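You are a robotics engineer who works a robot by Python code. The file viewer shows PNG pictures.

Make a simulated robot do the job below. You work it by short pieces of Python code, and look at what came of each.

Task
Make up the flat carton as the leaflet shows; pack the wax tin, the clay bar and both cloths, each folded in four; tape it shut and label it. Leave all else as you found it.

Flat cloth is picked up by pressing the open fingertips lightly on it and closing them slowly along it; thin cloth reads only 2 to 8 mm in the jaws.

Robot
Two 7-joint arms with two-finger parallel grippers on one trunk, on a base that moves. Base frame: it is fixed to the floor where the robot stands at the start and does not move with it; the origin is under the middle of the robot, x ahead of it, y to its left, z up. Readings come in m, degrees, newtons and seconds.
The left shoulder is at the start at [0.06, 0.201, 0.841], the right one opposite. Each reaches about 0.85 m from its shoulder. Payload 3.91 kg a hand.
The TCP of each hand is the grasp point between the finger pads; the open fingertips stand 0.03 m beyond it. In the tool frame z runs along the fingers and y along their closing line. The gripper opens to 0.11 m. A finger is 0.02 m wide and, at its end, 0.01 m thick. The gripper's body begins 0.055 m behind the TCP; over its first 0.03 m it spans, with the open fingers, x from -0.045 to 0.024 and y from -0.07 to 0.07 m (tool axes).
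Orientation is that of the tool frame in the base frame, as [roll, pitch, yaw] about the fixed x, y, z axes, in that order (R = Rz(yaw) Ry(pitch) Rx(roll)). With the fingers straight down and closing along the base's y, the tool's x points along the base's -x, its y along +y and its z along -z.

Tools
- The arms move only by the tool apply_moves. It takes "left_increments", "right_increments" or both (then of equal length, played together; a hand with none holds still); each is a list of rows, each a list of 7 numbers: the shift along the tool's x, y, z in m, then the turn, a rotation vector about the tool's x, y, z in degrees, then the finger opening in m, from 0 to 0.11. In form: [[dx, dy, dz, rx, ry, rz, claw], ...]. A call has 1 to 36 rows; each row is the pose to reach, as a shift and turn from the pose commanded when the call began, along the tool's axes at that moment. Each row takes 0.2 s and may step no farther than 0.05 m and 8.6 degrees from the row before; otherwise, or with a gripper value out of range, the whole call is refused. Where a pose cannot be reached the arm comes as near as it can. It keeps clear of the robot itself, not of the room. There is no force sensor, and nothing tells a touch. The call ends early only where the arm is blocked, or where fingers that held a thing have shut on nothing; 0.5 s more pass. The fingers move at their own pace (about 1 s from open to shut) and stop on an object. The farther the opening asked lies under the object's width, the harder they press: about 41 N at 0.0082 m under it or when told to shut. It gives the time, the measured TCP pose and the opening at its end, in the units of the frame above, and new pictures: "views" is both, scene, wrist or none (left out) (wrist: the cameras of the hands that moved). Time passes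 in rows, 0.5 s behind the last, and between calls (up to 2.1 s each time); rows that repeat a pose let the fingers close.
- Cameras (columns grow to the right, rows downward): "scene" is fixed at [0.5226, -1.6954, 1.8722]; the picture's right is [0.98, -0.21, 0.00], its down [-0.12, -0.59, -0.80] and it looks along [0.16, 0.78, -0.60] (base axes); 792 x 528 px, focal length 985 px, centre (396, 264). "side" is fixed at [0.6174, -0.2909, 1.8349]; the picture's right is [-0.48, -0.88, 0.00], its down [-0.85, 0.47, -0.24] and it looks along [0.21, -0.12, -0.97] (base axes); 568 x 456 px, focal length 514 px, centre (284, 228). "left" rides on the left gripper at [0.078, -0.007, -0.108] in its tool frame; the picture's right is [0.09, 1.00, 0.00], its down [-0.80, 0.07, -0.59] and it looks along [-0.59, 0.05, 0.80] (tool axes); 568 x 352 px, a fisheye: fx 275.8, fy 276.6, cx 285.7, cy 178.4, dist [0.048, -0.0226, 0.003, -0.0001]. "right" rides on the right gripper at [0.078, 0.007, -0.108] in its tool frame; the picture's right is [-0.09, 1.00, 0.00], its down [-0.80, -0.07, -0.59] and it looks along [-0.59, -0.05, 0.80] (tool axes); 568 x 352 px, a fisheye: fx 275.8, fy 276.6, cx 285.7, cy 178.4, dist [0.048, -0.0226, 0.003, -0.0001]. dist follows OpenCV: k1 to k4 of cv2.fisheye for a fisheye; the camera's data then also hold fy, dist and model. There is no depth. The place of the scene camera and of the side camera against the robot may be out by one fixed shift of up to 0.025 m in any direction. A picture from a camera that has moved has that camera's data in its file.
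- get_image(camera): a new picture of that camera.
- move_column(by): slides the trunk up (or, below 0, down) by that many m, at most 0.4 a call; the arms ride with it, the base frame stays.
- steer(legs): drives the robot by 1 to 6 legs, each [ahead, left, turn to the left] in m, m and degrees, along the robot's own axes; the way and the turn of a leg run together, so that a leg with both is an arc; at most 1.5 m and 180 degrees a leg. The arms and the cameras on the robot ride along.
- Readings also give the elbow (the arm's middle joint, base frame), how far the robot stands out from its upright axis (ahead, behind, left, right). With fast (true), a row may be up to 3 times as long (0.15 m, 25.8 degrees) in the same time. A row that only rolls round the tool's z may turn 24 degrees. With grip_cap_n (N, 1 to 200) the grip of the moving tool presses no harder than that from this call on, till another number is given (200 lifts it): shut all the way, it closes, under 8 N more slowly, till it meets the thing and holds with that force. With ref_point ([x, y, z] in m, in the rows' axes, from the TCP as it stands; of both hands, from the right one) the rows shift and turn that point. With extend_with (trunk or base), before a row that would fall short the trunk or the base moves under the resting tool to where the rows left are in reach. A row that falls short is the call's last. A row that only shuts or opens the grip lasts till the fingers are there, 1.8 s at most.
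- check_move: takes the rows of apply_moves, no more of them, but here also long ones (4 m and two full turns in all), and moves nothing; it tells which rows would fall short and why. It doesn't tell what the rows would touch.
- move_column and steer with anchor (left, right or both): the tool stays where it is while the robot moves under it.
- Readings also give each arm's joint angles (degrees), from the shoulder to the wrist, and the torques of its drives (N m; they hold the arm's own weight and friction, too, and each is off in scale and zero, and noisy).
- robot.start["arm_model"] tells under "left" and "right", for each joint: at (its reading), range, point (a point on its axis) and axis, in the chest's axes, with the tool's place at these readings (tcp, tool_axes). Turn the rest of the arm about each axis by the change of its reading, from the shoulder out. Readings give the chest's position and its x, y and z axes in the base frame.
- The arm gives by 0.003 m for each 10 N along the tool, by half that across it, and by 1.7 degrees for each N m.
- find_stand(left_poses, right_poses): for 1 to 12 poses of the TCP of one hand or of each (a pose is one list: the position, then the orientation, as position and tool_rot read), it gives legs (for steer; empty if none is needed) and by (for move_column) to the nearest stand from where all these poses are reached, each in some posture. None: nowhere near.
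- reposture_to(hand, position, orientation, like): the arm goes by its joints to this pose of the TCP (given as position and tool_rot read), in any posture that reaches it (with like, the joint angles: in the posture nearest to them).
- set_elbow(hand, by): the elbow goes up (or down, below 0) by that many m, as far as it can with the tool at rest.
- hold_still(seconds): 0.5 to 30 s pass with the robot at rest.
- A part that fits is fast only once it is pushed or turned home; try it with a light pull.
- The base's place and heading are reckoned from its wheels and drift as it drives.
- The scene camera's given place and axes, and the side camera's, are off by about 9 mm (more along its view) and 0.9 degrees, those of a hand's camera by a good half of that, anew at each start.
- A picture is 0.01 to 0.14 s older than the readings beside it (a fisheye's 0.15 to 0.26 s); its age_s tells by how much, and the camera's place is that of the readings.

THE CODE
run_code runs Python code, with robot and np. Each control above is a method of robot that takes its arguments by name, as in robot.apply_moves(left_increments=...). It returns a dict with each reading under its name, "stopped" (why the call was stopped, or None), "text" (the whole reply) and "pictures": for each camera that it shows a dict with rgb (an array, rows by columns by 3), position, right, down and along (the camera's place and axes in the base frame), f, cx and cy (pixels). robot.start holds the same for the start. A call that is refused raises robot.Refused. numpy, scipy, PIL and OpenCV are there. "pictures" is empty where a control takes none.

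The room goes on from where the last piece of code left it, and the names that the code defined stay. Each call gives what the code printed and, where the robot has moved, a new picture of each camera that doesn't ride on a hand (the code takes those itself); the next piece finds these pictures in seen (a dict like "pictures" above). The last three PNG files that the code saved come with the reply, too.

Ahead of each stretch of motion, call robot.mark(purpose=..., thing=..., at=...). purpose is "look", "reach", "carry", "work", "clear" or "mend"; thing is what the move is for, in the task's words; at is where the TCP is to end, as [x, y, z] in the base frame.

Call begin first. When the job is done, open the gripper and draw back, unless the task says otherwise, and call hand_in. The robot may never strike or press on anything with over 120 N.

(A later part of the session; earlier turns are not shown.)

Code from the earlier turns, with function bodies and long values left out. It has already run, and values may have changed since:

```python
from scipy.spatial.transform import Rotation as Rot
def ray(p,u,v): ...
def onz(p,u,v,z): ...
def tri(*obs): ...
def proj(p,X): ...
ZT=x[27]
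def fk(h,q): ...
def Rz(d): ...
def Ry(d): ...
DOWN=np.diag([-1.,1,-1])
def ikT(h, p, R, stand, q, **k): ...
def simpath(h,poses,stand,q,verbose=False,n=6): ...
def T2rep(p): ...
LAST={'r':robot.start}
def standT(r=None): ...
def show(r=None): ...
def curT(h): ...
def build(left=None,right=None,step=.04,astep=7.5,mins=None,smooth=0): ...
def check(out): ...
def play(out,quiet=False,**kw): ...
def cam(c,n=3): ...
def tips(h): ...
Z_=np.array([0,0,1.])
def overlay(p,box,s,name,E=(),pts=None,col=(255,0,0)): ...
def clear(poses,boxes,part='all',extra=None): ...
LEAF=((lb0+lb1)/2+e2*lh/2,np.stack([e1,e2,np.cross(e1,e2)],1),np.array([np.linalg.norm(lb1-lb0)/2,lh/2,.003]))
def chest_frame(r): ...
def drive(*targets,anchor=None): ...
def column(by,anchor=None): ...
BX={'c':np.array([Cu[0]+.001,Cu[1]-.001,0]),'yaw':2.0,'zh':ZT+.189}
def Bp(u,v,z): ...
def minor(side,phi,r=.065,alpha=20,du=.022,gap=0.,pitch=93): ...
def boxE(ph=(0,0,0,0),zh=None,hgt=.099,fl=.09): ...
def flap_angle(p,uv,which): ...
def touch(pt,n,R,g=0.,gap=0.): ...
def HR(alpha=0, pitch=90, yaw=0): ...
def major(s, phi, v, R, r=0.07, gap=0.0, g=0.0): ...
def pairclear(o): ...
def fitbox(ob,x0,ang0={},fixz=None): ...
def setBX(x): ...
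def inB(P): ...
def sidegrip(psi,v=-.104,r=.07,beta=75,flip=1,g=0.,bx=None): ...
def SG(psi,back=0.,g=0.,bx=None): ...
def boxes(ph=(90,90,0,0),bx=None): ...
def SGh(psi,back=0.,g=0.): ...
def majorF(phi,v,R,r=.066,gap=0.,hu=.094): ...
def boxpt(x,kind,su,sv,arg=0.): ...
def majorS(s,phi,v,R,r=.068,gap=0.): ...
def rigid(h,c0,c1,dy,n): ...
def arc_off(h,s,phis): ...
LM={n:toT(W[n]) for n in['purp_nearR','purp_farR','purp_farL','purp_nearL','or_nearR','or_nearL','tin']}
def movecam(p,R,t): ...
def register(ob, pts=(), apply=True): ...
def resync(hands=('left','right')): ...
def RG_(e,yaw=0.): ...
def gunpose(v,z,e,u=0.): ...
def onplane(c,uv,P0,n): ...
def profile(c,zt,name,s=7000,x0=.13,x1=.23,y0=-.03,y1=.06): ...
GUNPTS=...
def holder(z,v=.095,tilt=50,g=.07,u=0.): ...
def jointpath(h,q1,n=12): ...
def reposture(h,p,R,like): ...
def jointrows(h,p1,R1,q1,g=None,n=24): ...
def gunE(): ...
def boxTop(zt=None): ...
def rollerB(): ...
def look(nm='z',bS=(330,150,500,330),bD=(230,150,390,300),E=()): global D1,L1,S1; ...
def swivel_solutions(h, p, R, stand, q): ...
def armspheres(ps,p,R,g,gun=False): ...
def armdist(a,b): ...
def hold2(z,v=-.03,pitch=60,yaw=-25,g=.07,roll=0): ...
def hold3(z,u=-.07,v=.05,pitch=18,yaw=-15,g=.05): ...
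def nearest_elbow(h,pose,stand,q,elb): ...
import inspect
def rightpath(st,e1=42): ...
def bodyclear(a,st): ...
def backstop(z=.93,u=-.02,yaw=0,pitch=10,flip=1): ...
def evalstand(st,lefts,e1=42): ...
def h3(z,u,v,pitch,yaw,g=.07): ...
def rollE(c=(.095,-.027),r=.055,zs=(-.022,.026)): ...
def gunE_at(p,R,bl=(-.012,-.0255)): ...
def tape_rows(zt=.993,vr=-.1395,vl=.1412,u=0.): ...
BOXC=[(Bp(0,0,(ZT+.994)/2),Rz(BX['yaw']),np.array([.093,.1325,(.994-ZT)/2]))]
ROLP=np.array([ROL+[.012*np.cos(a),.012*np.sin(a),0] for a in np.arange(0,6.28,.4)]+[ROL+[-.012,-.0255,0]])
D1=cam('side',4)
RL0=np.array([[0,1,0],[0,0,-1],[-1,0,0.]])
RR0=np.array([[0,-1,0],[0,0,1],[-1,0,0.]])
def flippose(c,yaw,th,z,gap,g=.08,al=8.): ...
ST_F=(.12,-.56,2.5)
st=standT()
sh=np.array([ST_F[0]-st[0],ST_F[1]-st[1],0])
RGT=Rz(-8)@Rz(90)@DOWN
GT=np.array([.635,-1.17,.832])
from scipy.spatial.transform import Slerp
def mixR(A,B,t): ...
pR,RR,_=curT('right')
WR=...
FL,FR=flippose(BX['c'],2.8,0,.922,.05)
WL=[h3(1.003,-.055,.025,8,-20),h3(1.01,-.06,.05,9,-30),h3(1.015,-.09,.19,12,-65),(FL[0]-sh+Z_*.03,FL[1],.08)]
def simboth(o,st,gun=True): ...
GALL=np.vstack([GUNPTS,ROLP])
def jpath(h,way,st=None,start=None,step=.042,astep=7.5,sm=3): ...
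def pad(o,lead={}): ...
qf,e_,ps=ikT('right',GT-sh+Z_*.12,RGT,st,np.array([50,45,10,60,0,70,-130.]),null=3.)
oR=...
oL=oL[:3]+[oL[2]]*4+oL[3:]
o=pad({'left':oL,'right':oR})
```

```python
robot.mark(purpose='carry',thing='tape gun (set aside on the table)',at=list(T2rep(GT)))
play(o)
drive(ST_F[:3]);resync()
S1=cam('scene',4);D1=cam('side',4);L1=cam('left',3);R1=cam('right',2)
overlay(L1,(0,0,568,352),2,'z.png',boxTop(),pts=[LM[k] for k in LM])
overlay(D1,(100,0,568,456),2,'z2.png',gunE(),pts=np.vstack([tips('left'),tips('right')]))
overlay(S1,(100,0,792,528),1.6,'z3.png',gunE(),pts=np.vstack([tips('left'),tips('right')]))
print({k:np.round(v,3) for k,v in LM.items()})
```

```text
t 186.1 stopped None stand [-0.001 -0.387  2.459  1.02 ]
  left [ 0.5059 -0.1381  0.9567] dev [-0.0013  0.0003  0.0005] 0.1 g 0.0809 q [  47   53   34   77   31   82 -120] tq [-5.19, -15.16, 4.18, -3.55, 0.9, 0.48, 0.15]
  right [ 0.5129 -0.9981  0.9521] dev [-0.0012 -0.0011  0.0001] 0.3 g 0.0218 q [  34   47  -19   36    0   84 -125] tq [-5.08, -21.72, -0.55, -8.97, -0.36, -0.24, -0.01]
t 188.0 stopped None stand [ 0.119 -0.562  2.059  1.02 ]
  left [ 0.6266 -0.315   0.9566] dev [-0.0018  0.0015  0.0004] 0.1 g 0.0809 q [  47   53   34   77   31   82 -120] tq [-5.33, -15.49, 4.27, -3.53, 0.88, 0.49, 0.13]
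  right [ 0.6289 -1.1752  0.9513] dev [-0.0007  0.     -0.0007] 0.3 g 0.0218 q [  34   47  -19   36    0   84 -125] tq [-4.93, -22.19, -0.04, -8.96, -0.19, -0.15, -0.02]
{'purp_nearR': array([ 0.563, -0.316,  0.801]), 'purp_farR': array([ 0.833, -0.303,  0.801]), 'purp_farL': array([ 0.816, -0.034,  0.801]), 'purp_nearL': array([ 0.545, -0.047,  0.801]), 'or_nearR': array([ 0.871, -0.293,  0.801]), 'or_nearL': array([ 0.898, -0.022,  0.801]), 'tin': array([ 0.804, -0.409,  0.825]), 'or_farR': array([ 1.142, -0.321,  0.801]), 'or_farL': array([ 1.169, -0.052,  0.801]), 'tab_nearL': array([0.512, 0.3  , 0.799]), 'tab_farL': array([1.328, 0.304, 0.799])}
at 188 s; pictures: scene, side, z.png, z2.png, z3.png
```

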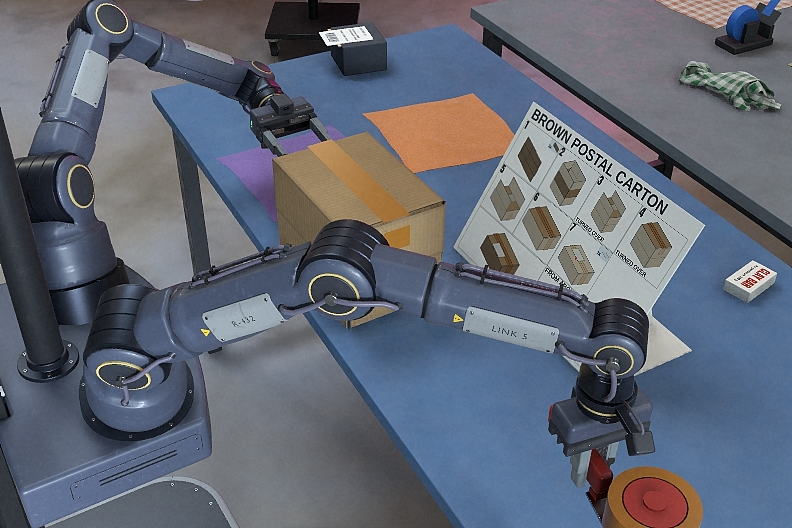

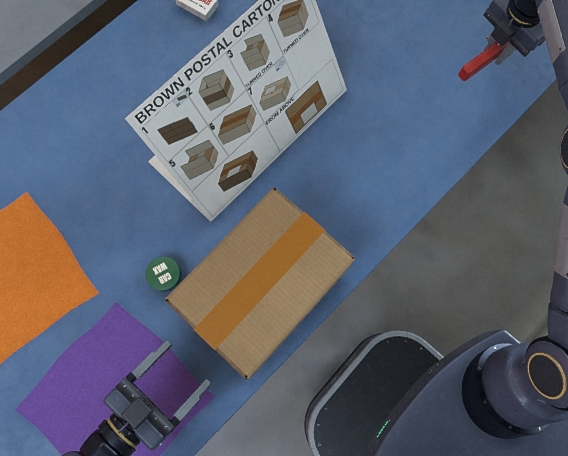

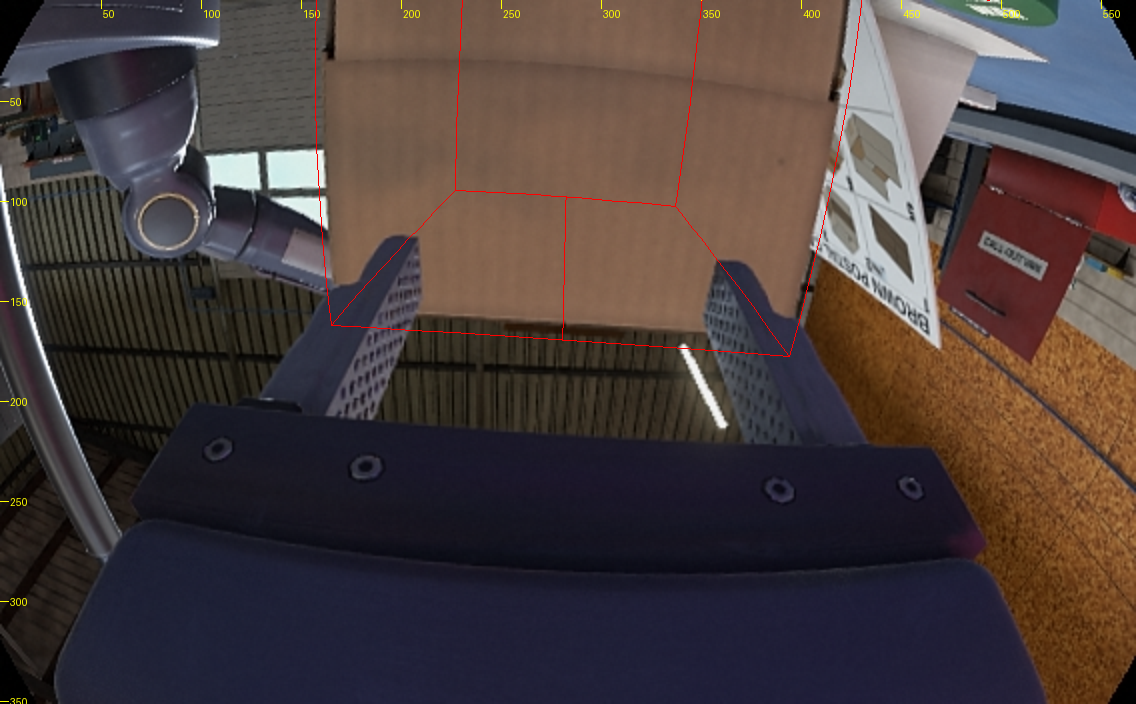

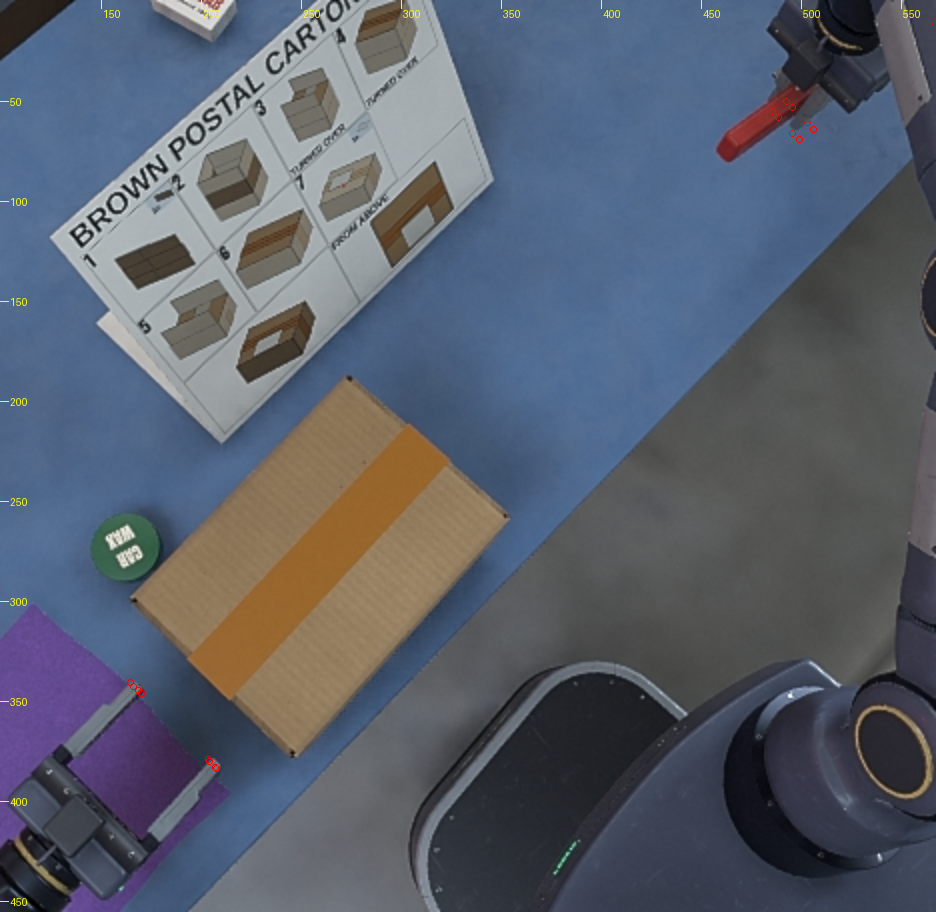

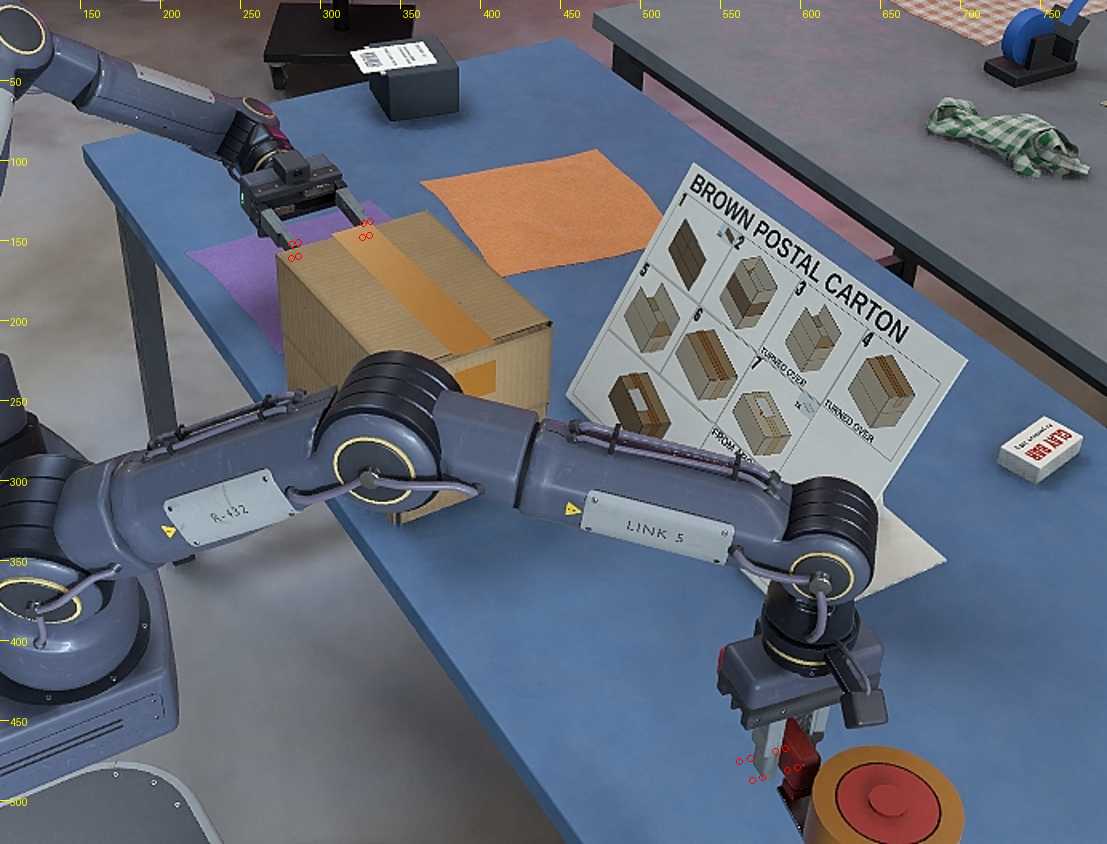

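```python
L1=cam('left',8);S1=cam('scene',6);D1=cam('side',6)
q=dict(L1);q['rgb']=(np.clip((L1['rgb']/255.)**.6,0,1)*255).astype(np.uint8)
overlay(q,(200,60,370,190),7,'z.png',[])
def onplane(p,u,v,p0,n):
    o,d=ray(p,u,v);return o+d*((p0-o)@n)/(d@n)
nV=Rz(BX['yaw'])@np.array([0,1,0])
for uv in[(383.5,233),(409.5,224.5),(383.5,253),(409.5,244),(382.5,222.5),(408.5,214.5),(380,277.5),(420,263)]:
    X=onplane(S1,*uv,Bp(0,-.1328,0),nV);print(uv,((X-BX['c'])@Rz(BX['yaw'])).round(4))
overlay(D1,(140,315,230,405),10,'z2.png',[],pts=tips('left'))
overlay(D1,(450,0,560,90),9,'z3.png',[],pts=tips('right'))
```

```text
(383.5, 233) [-0.0232 -0.1328  0.9682]
(409.5, 224.5) [ 0.0249 -0.1328  0.9674]
(383.5, 253) [-0.0233 -0.1328  0.9287]
(409.5, 244) [ 0.0255 -0.1328  0.9285]
(382.5, 222.5) [-0.025  -0.1328  0.989 ]
(408.5, 214.5) [ 0.0227 -0.1328  0.9876]
(380, 277.5) [-0.0299 -0.1328  0.8814]
(420, 263) [ 0.0468 -0.1328  0.8815]
at 188 s; pictures: z.png, z2.png, z3.png
```

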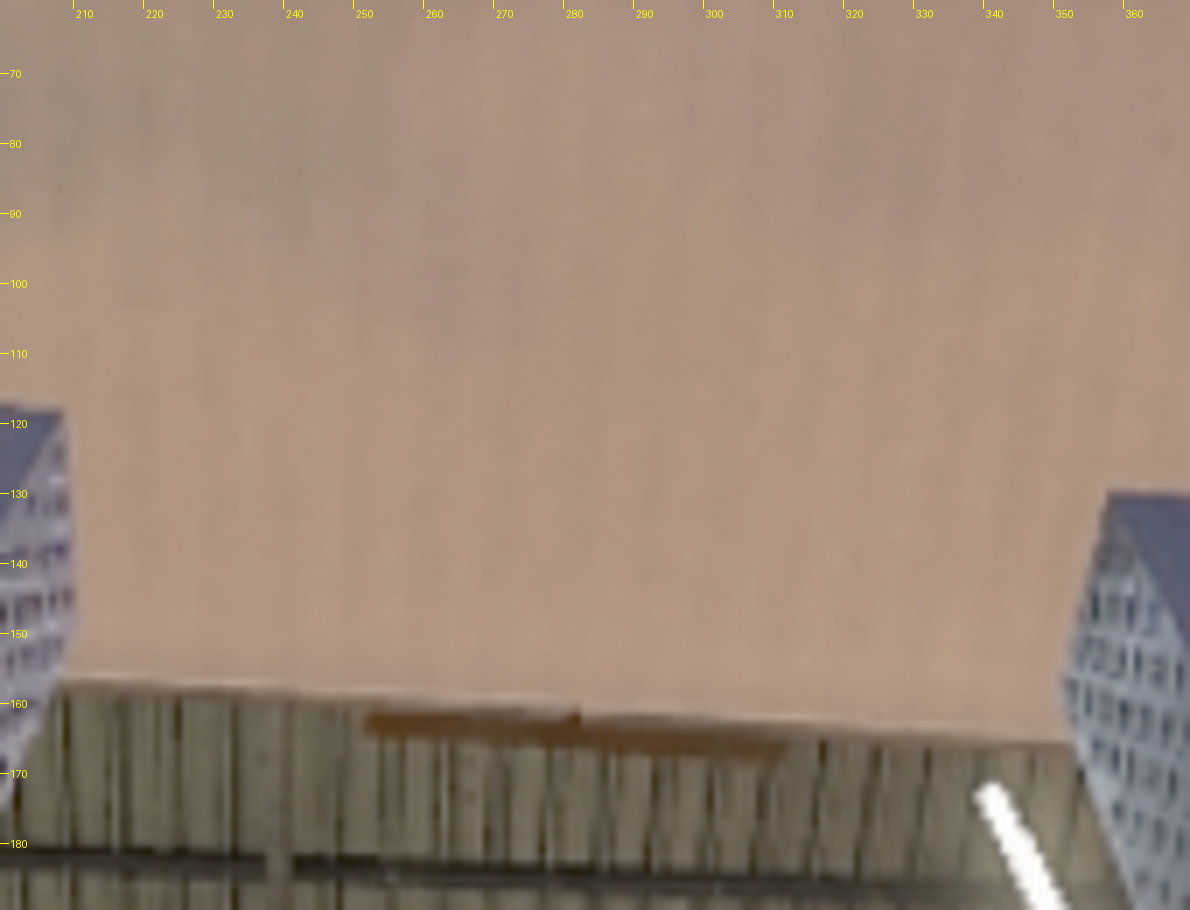

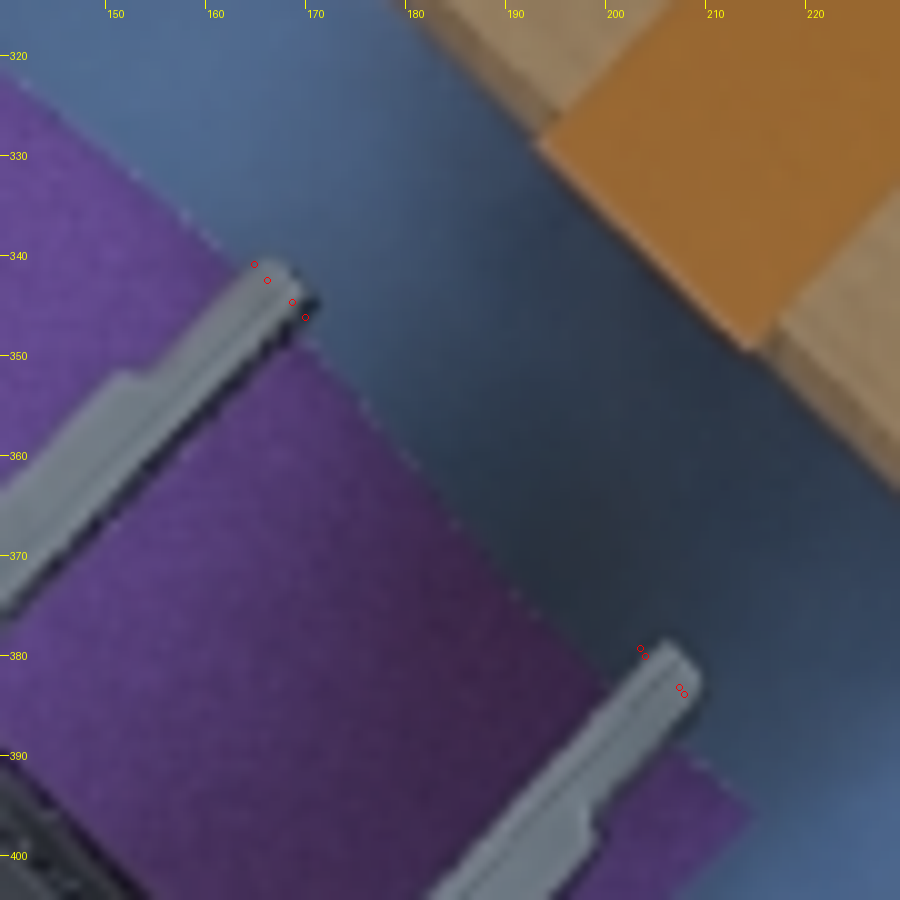

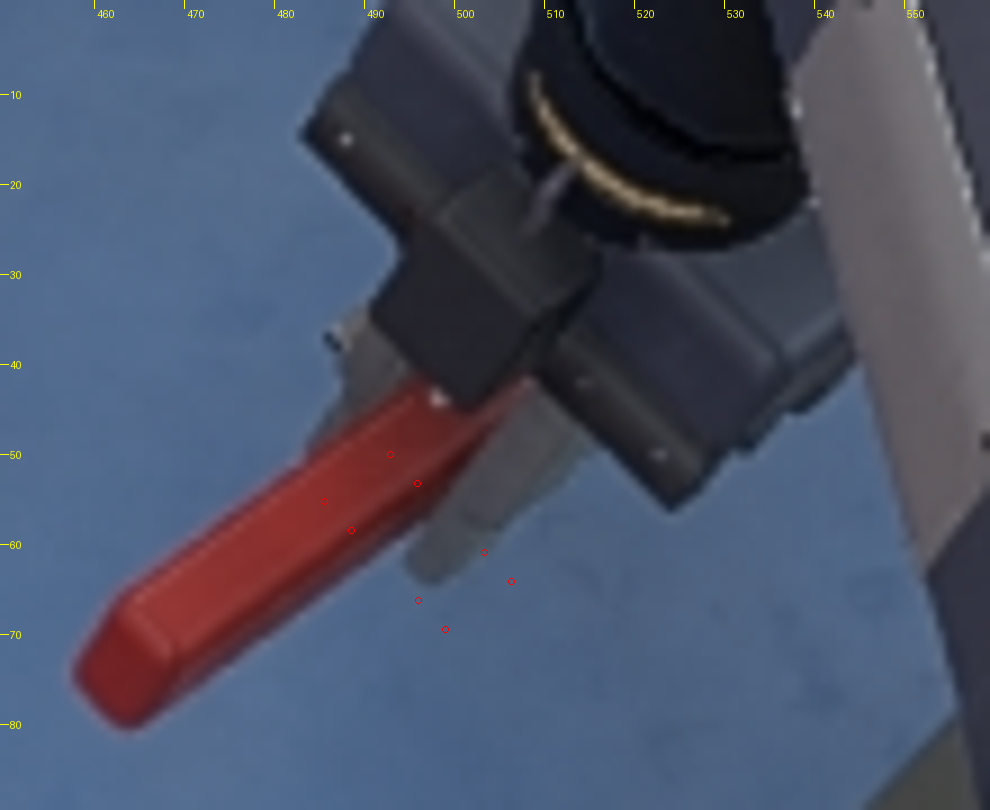

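```python
TL=tips('left');TR=tips('right')
print(proj(D1,TL).round(1));print(proj(D1,TR).round(1));print(proj(S1,TR).round(1))
overlay(S1,(550,440,630,510),12,'z.png',[],pts=TR)
overlay(L1,(140,0,450,190),4,'z2.png',boxTop(.988)+[(Bp(-.093,.1328,.885),Bp(.093,.1328,.885))])
```

```text
[[203.5 379.3]
 [204.1 380.1]
 [207.5 383.2]
 [207.9 383.9]
 [168.8 344.7]
 [170.  346.2]
 [165.  340.9]
 [166.3 342.5]]
[[488.6  58.4]
 [495.9  53.2]
 [485.6  55.3]
 [492.9  50. ]
 [496.   66.2]
 [503.3  60.9]
 [499.   69.5]
 [506.4  64.1]]
[[583.9 469.1]
 [591.7 480.9]
 [590.3 467.3]
 [598.1 479. ]
 [568.4 473.6]
 [576.  485.5]
 [562.  475.5]
 [569.5 487.4]]
at 188 s; pictures: z.png, z2.png
```

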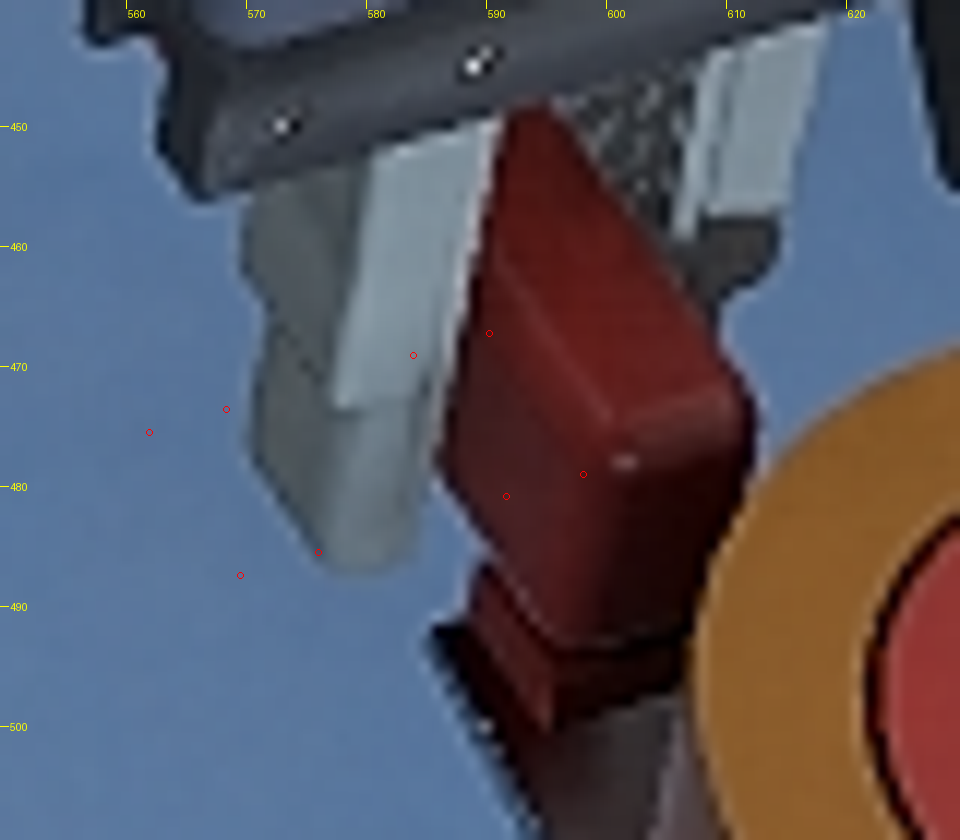

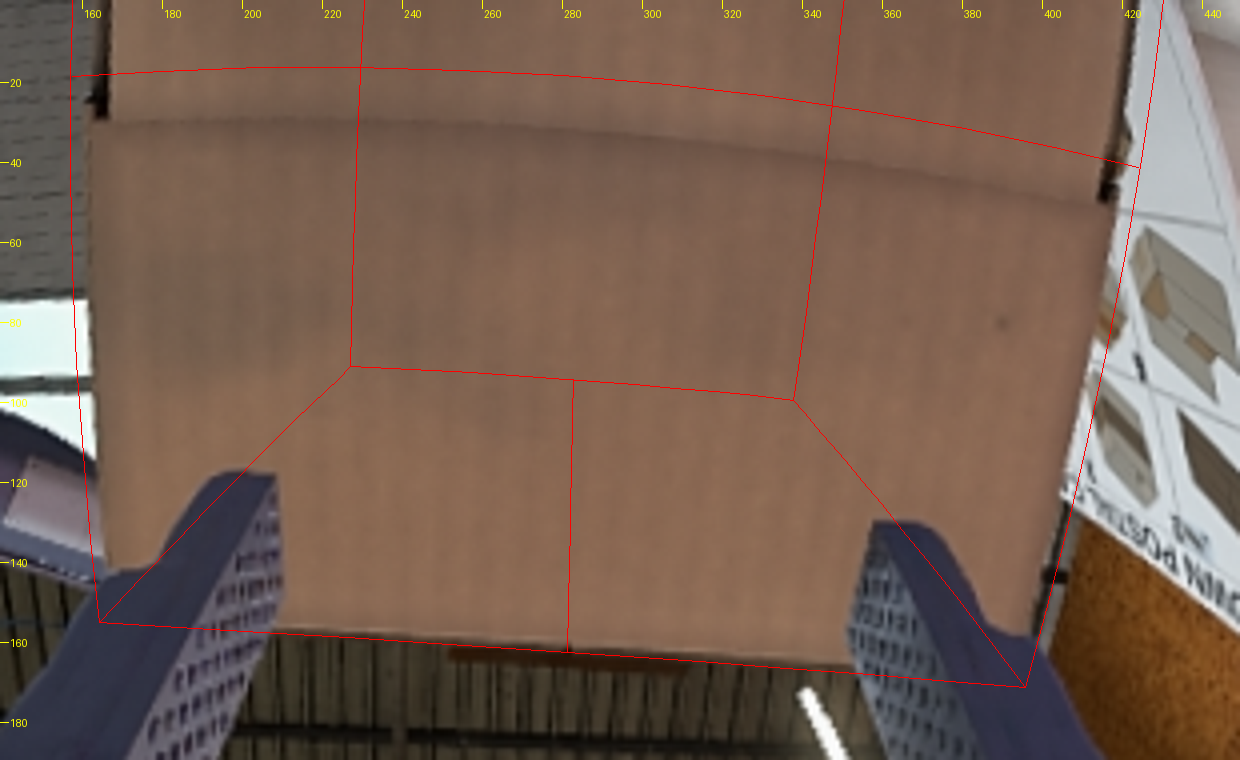

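```python
register([],pts=[(D1,TL[0],(205.6,378.0)),(D1,TL[2],(209.8,382.0)),(D1,TL[6],(166.3,340.0)),(D1,TL[4],(170.0,343.7)),
 (D1,TR[6],(497.7,64.8)),(D1,TR[4],(494.2,61.8)),(S1,TR[7],(577,488.5)),(S1,TR[5],(584,486.5)),(S1,TR[6],(570,477.5))])
resync();show()
BX0=dict(BX)
BX['c']=np.array([.64,-.75,0]);BX['yaw']=2.5
def evalstand2(st,lefts,P):
    Rs=[];q=np.array([-31,53,20,82,46,-66,-111.])
    for p,R,g in P:
        ss=swivel_solutions('right',p,R,st,ikT('right',p,R,st,q,null=3.,it=40)[0])
        if not ss: return []
        q,ps=ss[-1];Rs.append(armspheres(ps,p,R,.022,True))
    out=[]
    for nm,(p,R,g),q0 in lefts:
        best=None
        for ql,ps in swivel_solutions('left',p,R,st,np.array(q0,float))[:5]:
            a=armspheres(ps,p,R,g);d=min(armdist(a,x) for x in Rs);b=bodyclear(a,st)
            if best is None or min(d,b+.02)>min(best[0],best[1]+.02): best=(d,b,nm,st,ps[3].round(2),ql.round(0),q.round(0))
        if best: out.append(best)
    return out
for e1 in(42,30,20):
    res=[]
    for st in [standT(),(0,-.56,2,1.02),(0,-.62,2,1.02),(.06,-.66,2,1.02),(.12,-.66,2,1.02),(0,-.62,2,.96),(.12,-.56,2,.96)]:
        res+=evalstand2(st,[('h3',h3(.99,-.055,.025,8,-20),[13,109,92,107,-3,-79,-119]),('h3b',h3(.99,-.055,0,6,-20),[13,109,92,107,-3,-79,-119])],[gunpose(.143,.935,e1)])
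    res.sort(key=lambda x:-min(x[0],x[1]+.02));print(e1)
    for x in res: print('  %.3f %.3f'%x[:2],x[2],np.round(x[3],2),*x[4:])
BX.update(BX0)
```

```text
drift [ 0.0015 -0.0048] 0.604150422943865 [ 0.9 -1.   0.5 -1.2  1.3 -0.8  1.5 -0.8 -0.3  1.   0.3  0.7  0.3 -1.1 -0.5 -1.  -0.9 -2.4  0.4]
t 188.0 stopped None stand [ 0.12  -0.572  2.663  1.02 ]
  left [ 0.6255 -0.3197  0.9566] dev [-0.0008  0.0003  0.0008] 0.0 g 0.0809 q [  47   53   34   77   31   82 -120] tq [-5.33, -15.49, 4.27, -3.53, 0.88, 0.49, 0.13]
  right [ 0.6369 -1.1798  0.9513] dev [-0.0008  0.0003  0.0008] 0.0 g 0.0218 q [  34   47  -19   36    0   84 -125] tq [-4.93, -22.19, -0.04, -8.96, -0.19, -0.15, -0.02]
42
  0.062 0.043 h3b [ 0.   -0.62  2.    0.96] [ 0.37 -0.43  0.84] [   3.  112.  104.  101.   -4.  -80. -129.] [ -57.   53.  -24.   78.   65.  -45. -100.]
  0.049 0.035 h3b [ 0.   -0.56  2.    1.02] [ 0.36 -0.4   0.88] [  -1.  116.   96.   92.  -11.  -76. -119.] [-53.  52. -25.  92.  49. -49. -81.]
  0.058 0.027 h3b [ 0.   -0.62  2.    1.02] [ 0.35 -0.41  0.87] [   9.  116.   96.  102.   -9.  -76. -123.] [-50.  57. -14.  82.  55. -53. -93.]
  0.046 0.033 h3b [ 0.06 -0.66  2.    1.02] [ 0.42 -0.41  0.88] [  15.  111.   88.  117.   -7.  -87. -119.] [-57.  57. -12.  85.  61. -60. -95.]
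  0.045 0.029 h3 [ 0.12 -0.56  2.    0.96] [ 0.48 -0.44  0.84] [  -9.  115.  102.  112.   -9. -103. -126.] [-65.  36. -19. 108.  60. -58. -93.]
  0.049 0.024 h3b [ 0.12 -0.66  2.    1.02] [ 0.47 -0.44  0.86] [  12.  116.   88.  126.  -12.  -98. -121.] [-62.  54. -10.  93.  64. -66. -94.]
  0.044 0.024 h3 [ 0.   -0.62  2.    1.02] [ 0.35 -0.4   0.86] [  12.  116.   98.  105.   -6.  -78. -127.] [-50.  57. -14.  82.  55. -53. -93.]
  0.042 0.025 h3b [ 0.12 -0.56  2.    0.96] [ 0.47 -0.45  0.85] [ -12.  115.  101.  108.  -12. -100. -125.] [-65.  36. -19. 108.  60. -58. -93.]
  0.042 0.020 h3 [ 0.12 -0.66  2.    1.02] [ 0.46 -0.42  0.85] [  15.  116.   90.  129.   -8.  -99. -124.] [-62.  54. -10.  93.  64. -66. -94.]
  0.039 0.031 h3 [ 0.   -0.62  2.    0.96] [ 0.36 -0.44  0.81] [   4.  116.  111.  104.   -3.  -82. -137.] [ -57.   53.  -24.   78.   65.  -45. -100.]
  0.045 0.017 h3 [ 0.06 -0.66  2.    1.02] [ 0.4  -0.41  0.85] [  18.  116.   94.  121.   -5.  -87. -127.] [-57.  57. -12.  85.  61. -60. -95.]
  0.036 0.033 h3 [ 0.   -0.56  2.    1.02] [ 0.36 -0.39  0.88] [   2.  116.   98.   96.   -8.  -78. -123.] [-53.  52. -25.  92.  49. -49. -81.]
  0.034 0.034 h3b [ 0.12 -0.57  2.66  1.02] [ 0.48 -0.42  0.89] [  -4.  115.   87.  111.  -12.  -98. -114.] [-64.  44. -20. 110.  57. -62. -82.]
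  0.031 0.035 h3 [ 0.12 -0.57  2.66  1.02] [ 0.48 -0.41  0.88] [  -1.  116.   90.  115.  -11. -100. -118.] [-64.  44. -20. 110.  57. -62. -82.]
30
  0.056 0.043 h3b [ 0.   -0.62  2.    0.96] [ 0.37 -0.43  0.84] [   3.  112.  104.  101.   -4.  -80. -129.] [ -54.   58.  -16.   75.   63.  -50. -112.]
  0.049 0.027 h3b [ 0.   -0.62  2.    1.02] [ 0.35 -0.41  0.87] [   9.  116.   96.  102.   -9.  -76. -123.] [ -53.   64.  -17.   77.   59.  -53. -103.]
  0.049 0.020 h3b [ 0.06 -0.66  2.    1.02] [ 0.4  -0.42  0.85] [  15.  116.   92.  117.   -9.  -86. -124.] [ -60.   64.  -15.   80.   65.  -59. -106.]
  0.039 0.025 h3b [ 0.12 -0.56  2.    0.96] [ 0.47 -0.45  0.85] [ -12.  115.  101.  108.  -12. -100. -125.] [ -68.   43.  -22.  105.   62.  -59. -100.]
  0.037 0.029 h3 [ 0.12 -0.56  2.    0.96] [ 0.48 -0.44  0.84] [  -9.  115.  102.  112.   -9. -103. -126.] [ -68.   43.  -22.  105.   62.  -59. -100.]
  0.038 0.017 h3 [ 0.06 -0.66  2.    1.02] [ 0.4  -0.41  0.85] [  18.  116.   94.  121.   -5.  -87. -127.] [ -60.   64.  -15.   80.   65.  -59. -106.]
  0.037 0.024 h3 [ 0.   -0.62  2.    1.02] [ 0.35 -0.4   0.86] [  12.  116.   98.  105.   -6.  -78. -127.] [ -53.   64.  -17.   77.   59.  -53. -103.]
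  0.035 0.035 h3b [ 0.   -0.56  2.    1.02] [ 0.36 -0.4   0.88] [  -1.  116.   96.   92.  -11.  -76. -119.] [-50.  57. -18.  88.  50. -54. -95.]
  0.034 0.020 h3 [ 0.12 -0.66  2.    1.02] [ 0.46 -0.42  0.85] [  15.  116.   90.  129.   -8.  -99. -124.] [ -65.   61.  -12.   88.   67.  -66. -104.]
  0.034 0.024 h3b [ 0.12 -0.66  2.    1.02] [ 0.47 -0.44  0.86] [  12.  116.   88.  126.  -12.  -98. -121.] [ -65.   61.  -12.   88.   67.  -66. -104.]
  0.033 0.031 h3 [ 0.   -0.62  2.    0.96] [ 0.36 -0.44  0.81] [   4.  116.  111.  104.   -3.  -82. -137.] [ -54.   58.  -16.   75.   63.  -50. -112.]
  0.025 0.033 h3 [ 0.   -0.56  2.    1.02] [ 0.36 -0.39  0.88] [   2.  116.   98.   96.   -8.  -78. -123.] [-50.  57. -18.  88.  50. -54. -95.]
  0.022 0.034 h3b [ 0.12 -0.57  2.66  1.02] [ 0.48 -0.42  0.89] [  -4.  115.   87.  111.  -12.  -98. -114.] [-61.  50. -13. 106.  57. -68. -94.]
  0.018 0.035 h3 [ 0.12 -0.57  2.66  1.02] [ 0.48 -0.41  0.88] [  -1.  116.   90.  115.  -11. -100. -118.] [-61.  50. -13. 106.  57. -68. -94.]
20
  0.054 0.033 h3b [ 0.   -0.62  2.    0.96] [ 0.36 -0.45  0.82] [   2.  116.  108.  101.   -6.  -80. -134.] [ -56.   64.  -19.   72.   65.  -50. -119.]
  0.037 0.031 h3 [ 0.   -0.62  2.    0.96] [ 0.36 -0.44  0.81] [   4.  116.  111.  104.   -3.  -82. -137.] [ -56.   64.  -19.   72.   65.  -50. -119.]
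  0.033 0.020 h3b [ 0.06 -0.66  2.    1.02] [ 0.4  -0.42  0.85] [  15.  116.   92.  117.   -9.  -86. -124.] [ -62.   70.  -17.   76.   67.  -59. -114.]
  0.030 0.027 h3b [ 0.   -0.62  2.    1.02] [ 0.35 -0.41  0.87] [   9.  116.   96.  102.   -9.  -76. -123.] [ -55.   70.  -20.   74.   61.  -53. -111.]
  0.027 0.025 h3b [ 0.12 -0.56  2.    0.96] [ 0.47 -0.45  0.85] [ -12.  115.  101.  108.  -12. -100. -125.] [ -64.   48.  -15.  103.   60.  -64. -109.]
  0.027 0.017 h3 [ 0.06 -0.66  2.    1.02] [ 0.4  -0.41  0.85] [  18.  116.   94.  121.   -5.  -87. -127.] [ -62.   70.  -17.   76.   67.  -59. -114.]
  0.024 0.024 h3 [ 0.   -0.62  2.    1.02] [ 0.35 -0.4   0.86] [  12.  116.   98.  105.   -6.  -78. -127.] [ -55.   70.  -20.   74.   61.  -53. -111.]
  0.024 0.029 h3 [ 0.12 -0.56  2.    0.96] [ 0.48 -0.44  0.84] [  -9.  115.  102.  112.   -9. -103. -126.] [ -64.   48.  -15.  103.   60.  -64. -109.]
  0.016 0.035 h3b [ 0.   -0.56  2.    1.02] [ 0.36 -0.4   0.88] [  -1.  116.   96.   92.  -11.  -76. -119.] [ -53.   63.  -21.   86.   52.  -54. -102.]
  0.012 0.020 h3 [ 0.12 -0.66  2.    1.02] [ 0.46 -0.42  0.85] [  15.  116.   90.  129.   -8.  -99. -124.] [ -67.   67.  -14.   84.   69.  -66. -112.]
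  0.009 0.033 h3 [ 0.   -0.56  2.    1.02] [ 0.36 -0.39  0.88] [   2.  116.   98.   96.   -8.  -78. -123.] [ -53.   63.  -21.   86.   52.  -54. -102.]
  0.008 0.024 h3b [ 0.12 -0.66  2.    1.02] [ 0.47 -0.44  0.86] [  12.  116.   88.  126.  -12.  -98. -121.] [ -67.   67.  -14.   84.   69.  -66. -112.]
  -0.001 0.035 h3 [ 0.12 -0.57  2.66  1.02] [ 0.48 -0.41  0.88] [  -1.  116.   90.  115.  -11. -100. -118.] [ -63.   57.  -16.  103.   59.  -68. -101.]
  -0.013 0.034 h3b [ 0.12 -0.57  2.66  1.02] [ 0.48 -0.42  0.89] [  -4.  115.   87.  111.  -12.  -98. -114.] [ -63.   57.  -16.  103.   59.  -68. -101.]
at 188 s; pictures: none, as the robot has not moved
```

```python
c1=np.array([.638,-.75,0])
P0=flippose(BX['c'],2.6,0,.945,.008)[0];P1=flippose(c1,2.6,0,.945,0)[0]
P2=(P1[0]+[-.0,.085,.075],Rz(12)@P1[1],.07)
o=build(left=[P0,(P0[0]+[0,-.012,0],P0[1],.08),P1,(P1[0]+[0,.02,0],P1[1],.08),P2],step=[.02,.012,.028,.02,.04])
r=check(o);assert 'every row' in r['text']
robot.mark(purpose='mend',thing='carton (slide it where its end walls can be seen)',at=list(T2rep(P1[0])))
play(o)
drive((.02,-.62,2.5));column(-.05);resync()
BX['c']=c1.copy();BX['yaw']=2.6
S1=cam('scene',4);D1=cam('side',4);L1=cam('left',3)
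overlay(D1,(190,0,568,340),2.8,'z2.png',boxTop(),pts=np.vstack([tips('left'),tips('right')]))
overlay(S1,(250,100,660,528),2.4,'z3.png',boxTop(),pts=np.vstack([tips('left'),tips('right')]))
```

```text
15 rows: every row is in reach
t 191.5 stopped None stand [ 0.12  -0.572  2.663  1.02 ]
  left [ 0.6296 -0.5006  1.0252] dev [-0.0009  0.0006  0.001 ] 0.3 g 0.0699 q [  38   45   48  101   47   42 -121] tq [-5.26, -12.06, 5.09, -3.29, 0.65, 0.47, 0.17]
  right [ 0.6366 -1.1794  0.951 ] dev [-0.0011  0.0007  0.0005] 0.1 g 0.0218 q [  34   47  -19   36    0   84 -125] tq [-5.52, -21.85, -0.39, -9.1, -0.28, -0.2, 0.04]
t 193.0 stopped None stand [ 0.021 -0.623  2.663  1.02 ]
  left [ 0.5307 -0.5512  1.0249] dev [-0.0006  0.0023  0.0006] 0.3 g 0.0699 q [  38   45   48  102   48   42 -121] tq [-4.91, -12.63, 5.03, -3.3, 0.56, 0.47, 0.12]
  right [ 0.5355 -1.2292  0.9512] dev [-0.0019  0.0031  0.0006] 0.1 g 0.0218 q [  34   47  -19   36    0   84 -125] tq [-5.29, -22.2, -0.16, -8.85, -0.19, -0.27, 0.01]
t 194.2 stopped None stand [ 0.021 -0.623  2.663  0.968]
  left [ 0.5306 -0.5504  0.9754] dev [-0.0008  0.0031  0.0025] 0.4 g 0.0699 q [  38   45   48  102   48   42 -121] tq [-5.01, -12.25, 4.78, -3.48, 0.5, 0.41, 0.09]
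  right [ 0.5358 -1.2283  0.9013] dev [-0.0018  0.004   0.0021] 0.0 g 0.0218 q [  34   46  -18   36   -1   84 -125] tq [-5.33, -21.66, -0.03, -8.44, -0.25, -0.31, 0.03]
at 194 s; pictures: scene, side, z2.png, z3.png
```

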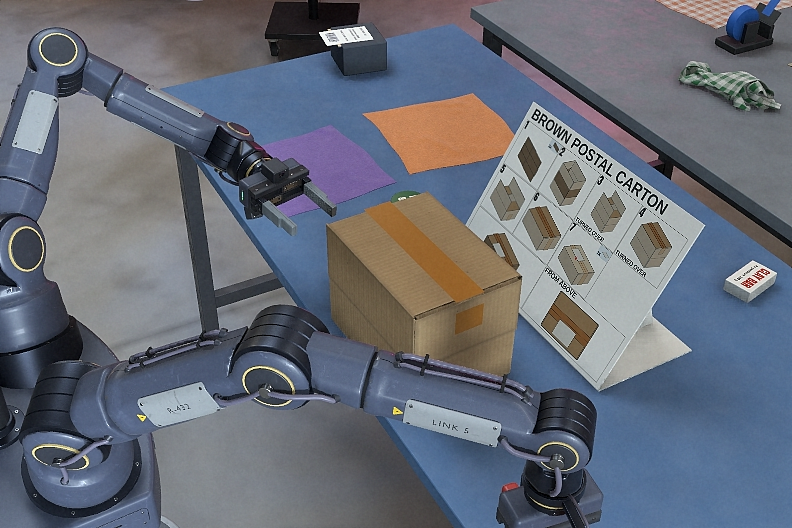

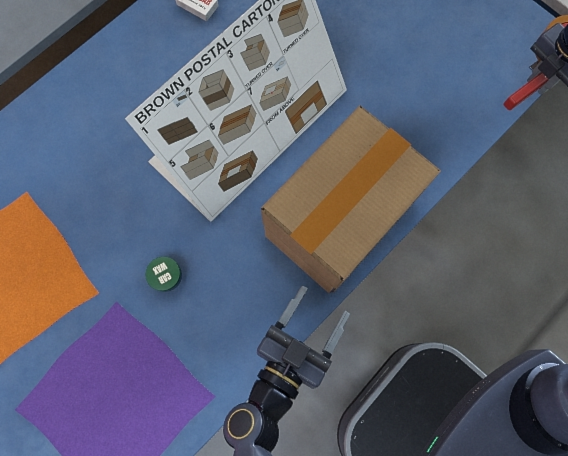

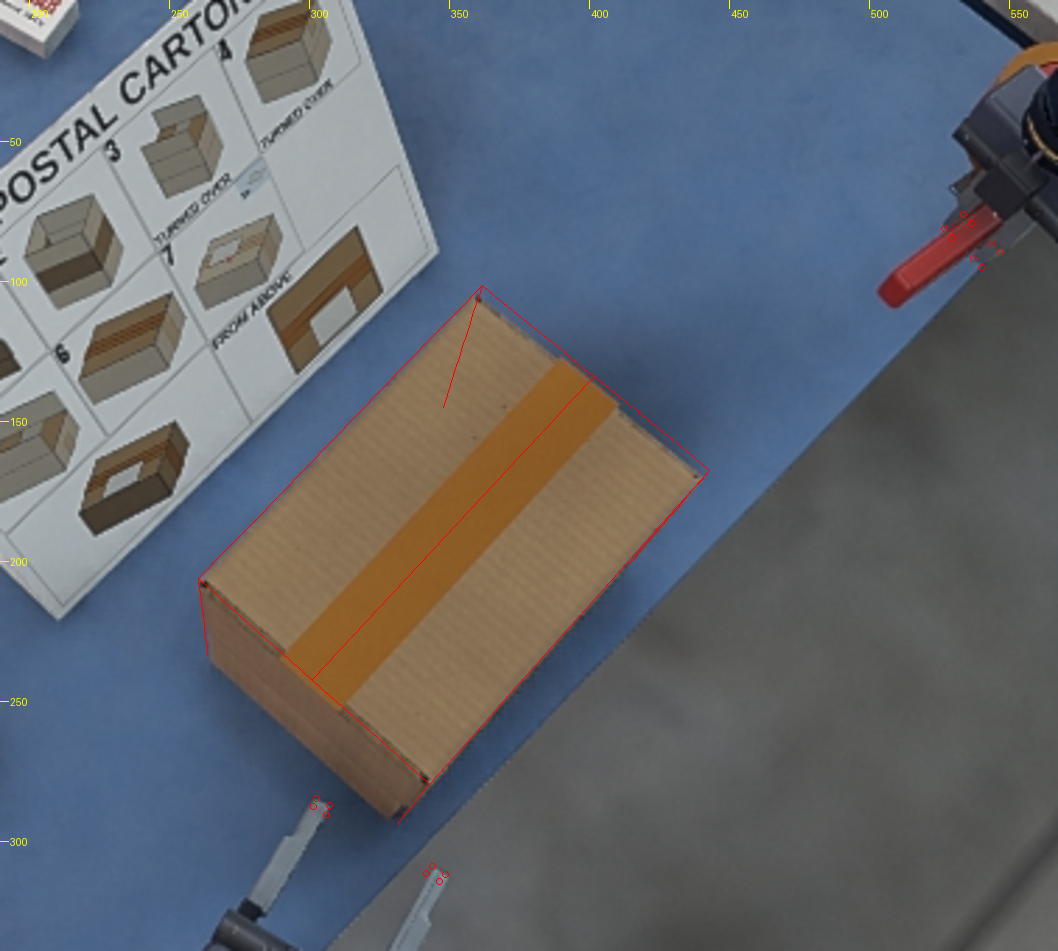

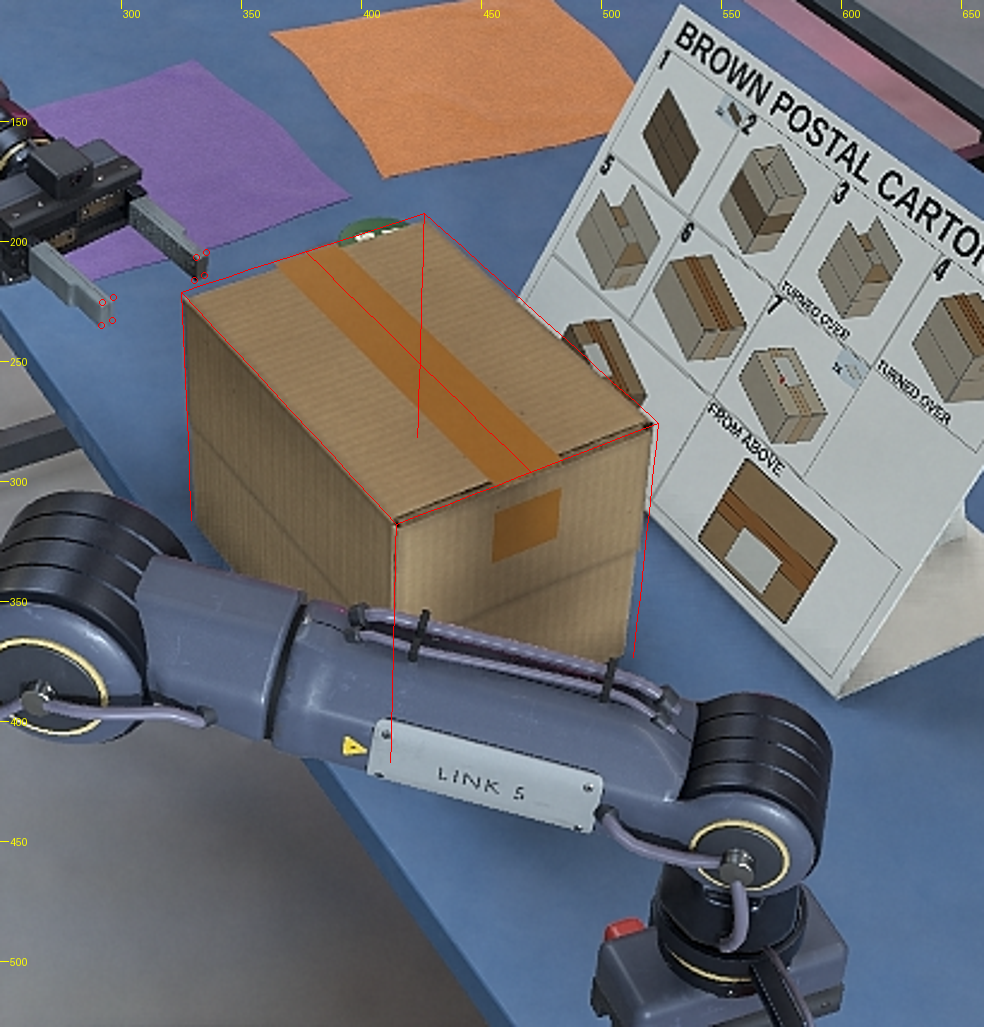

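```python
ZTOP=.992
overlay(L1,(150,0,568,230),3,'z.png',boxTop())
overlay(D1,(250,190,350,330),8,'z2.png',boxTop(),pts=tips('left'))
overlay(D1,(345,90,450,185),8,'z3.png',boxTop())
print(proj(D1,tips('left')).round(1))
```

```text
[[344.  309.1]
 [341.8 311.6]
 [348.8 311.9]
 [346.5 314.4]
 [307.4 287.3]
 [305.9 290.3]
 [302.7 284.6]
 [301.4 287.6]]
at 194 s; pictures: z.png, z2.png, z3.png
```

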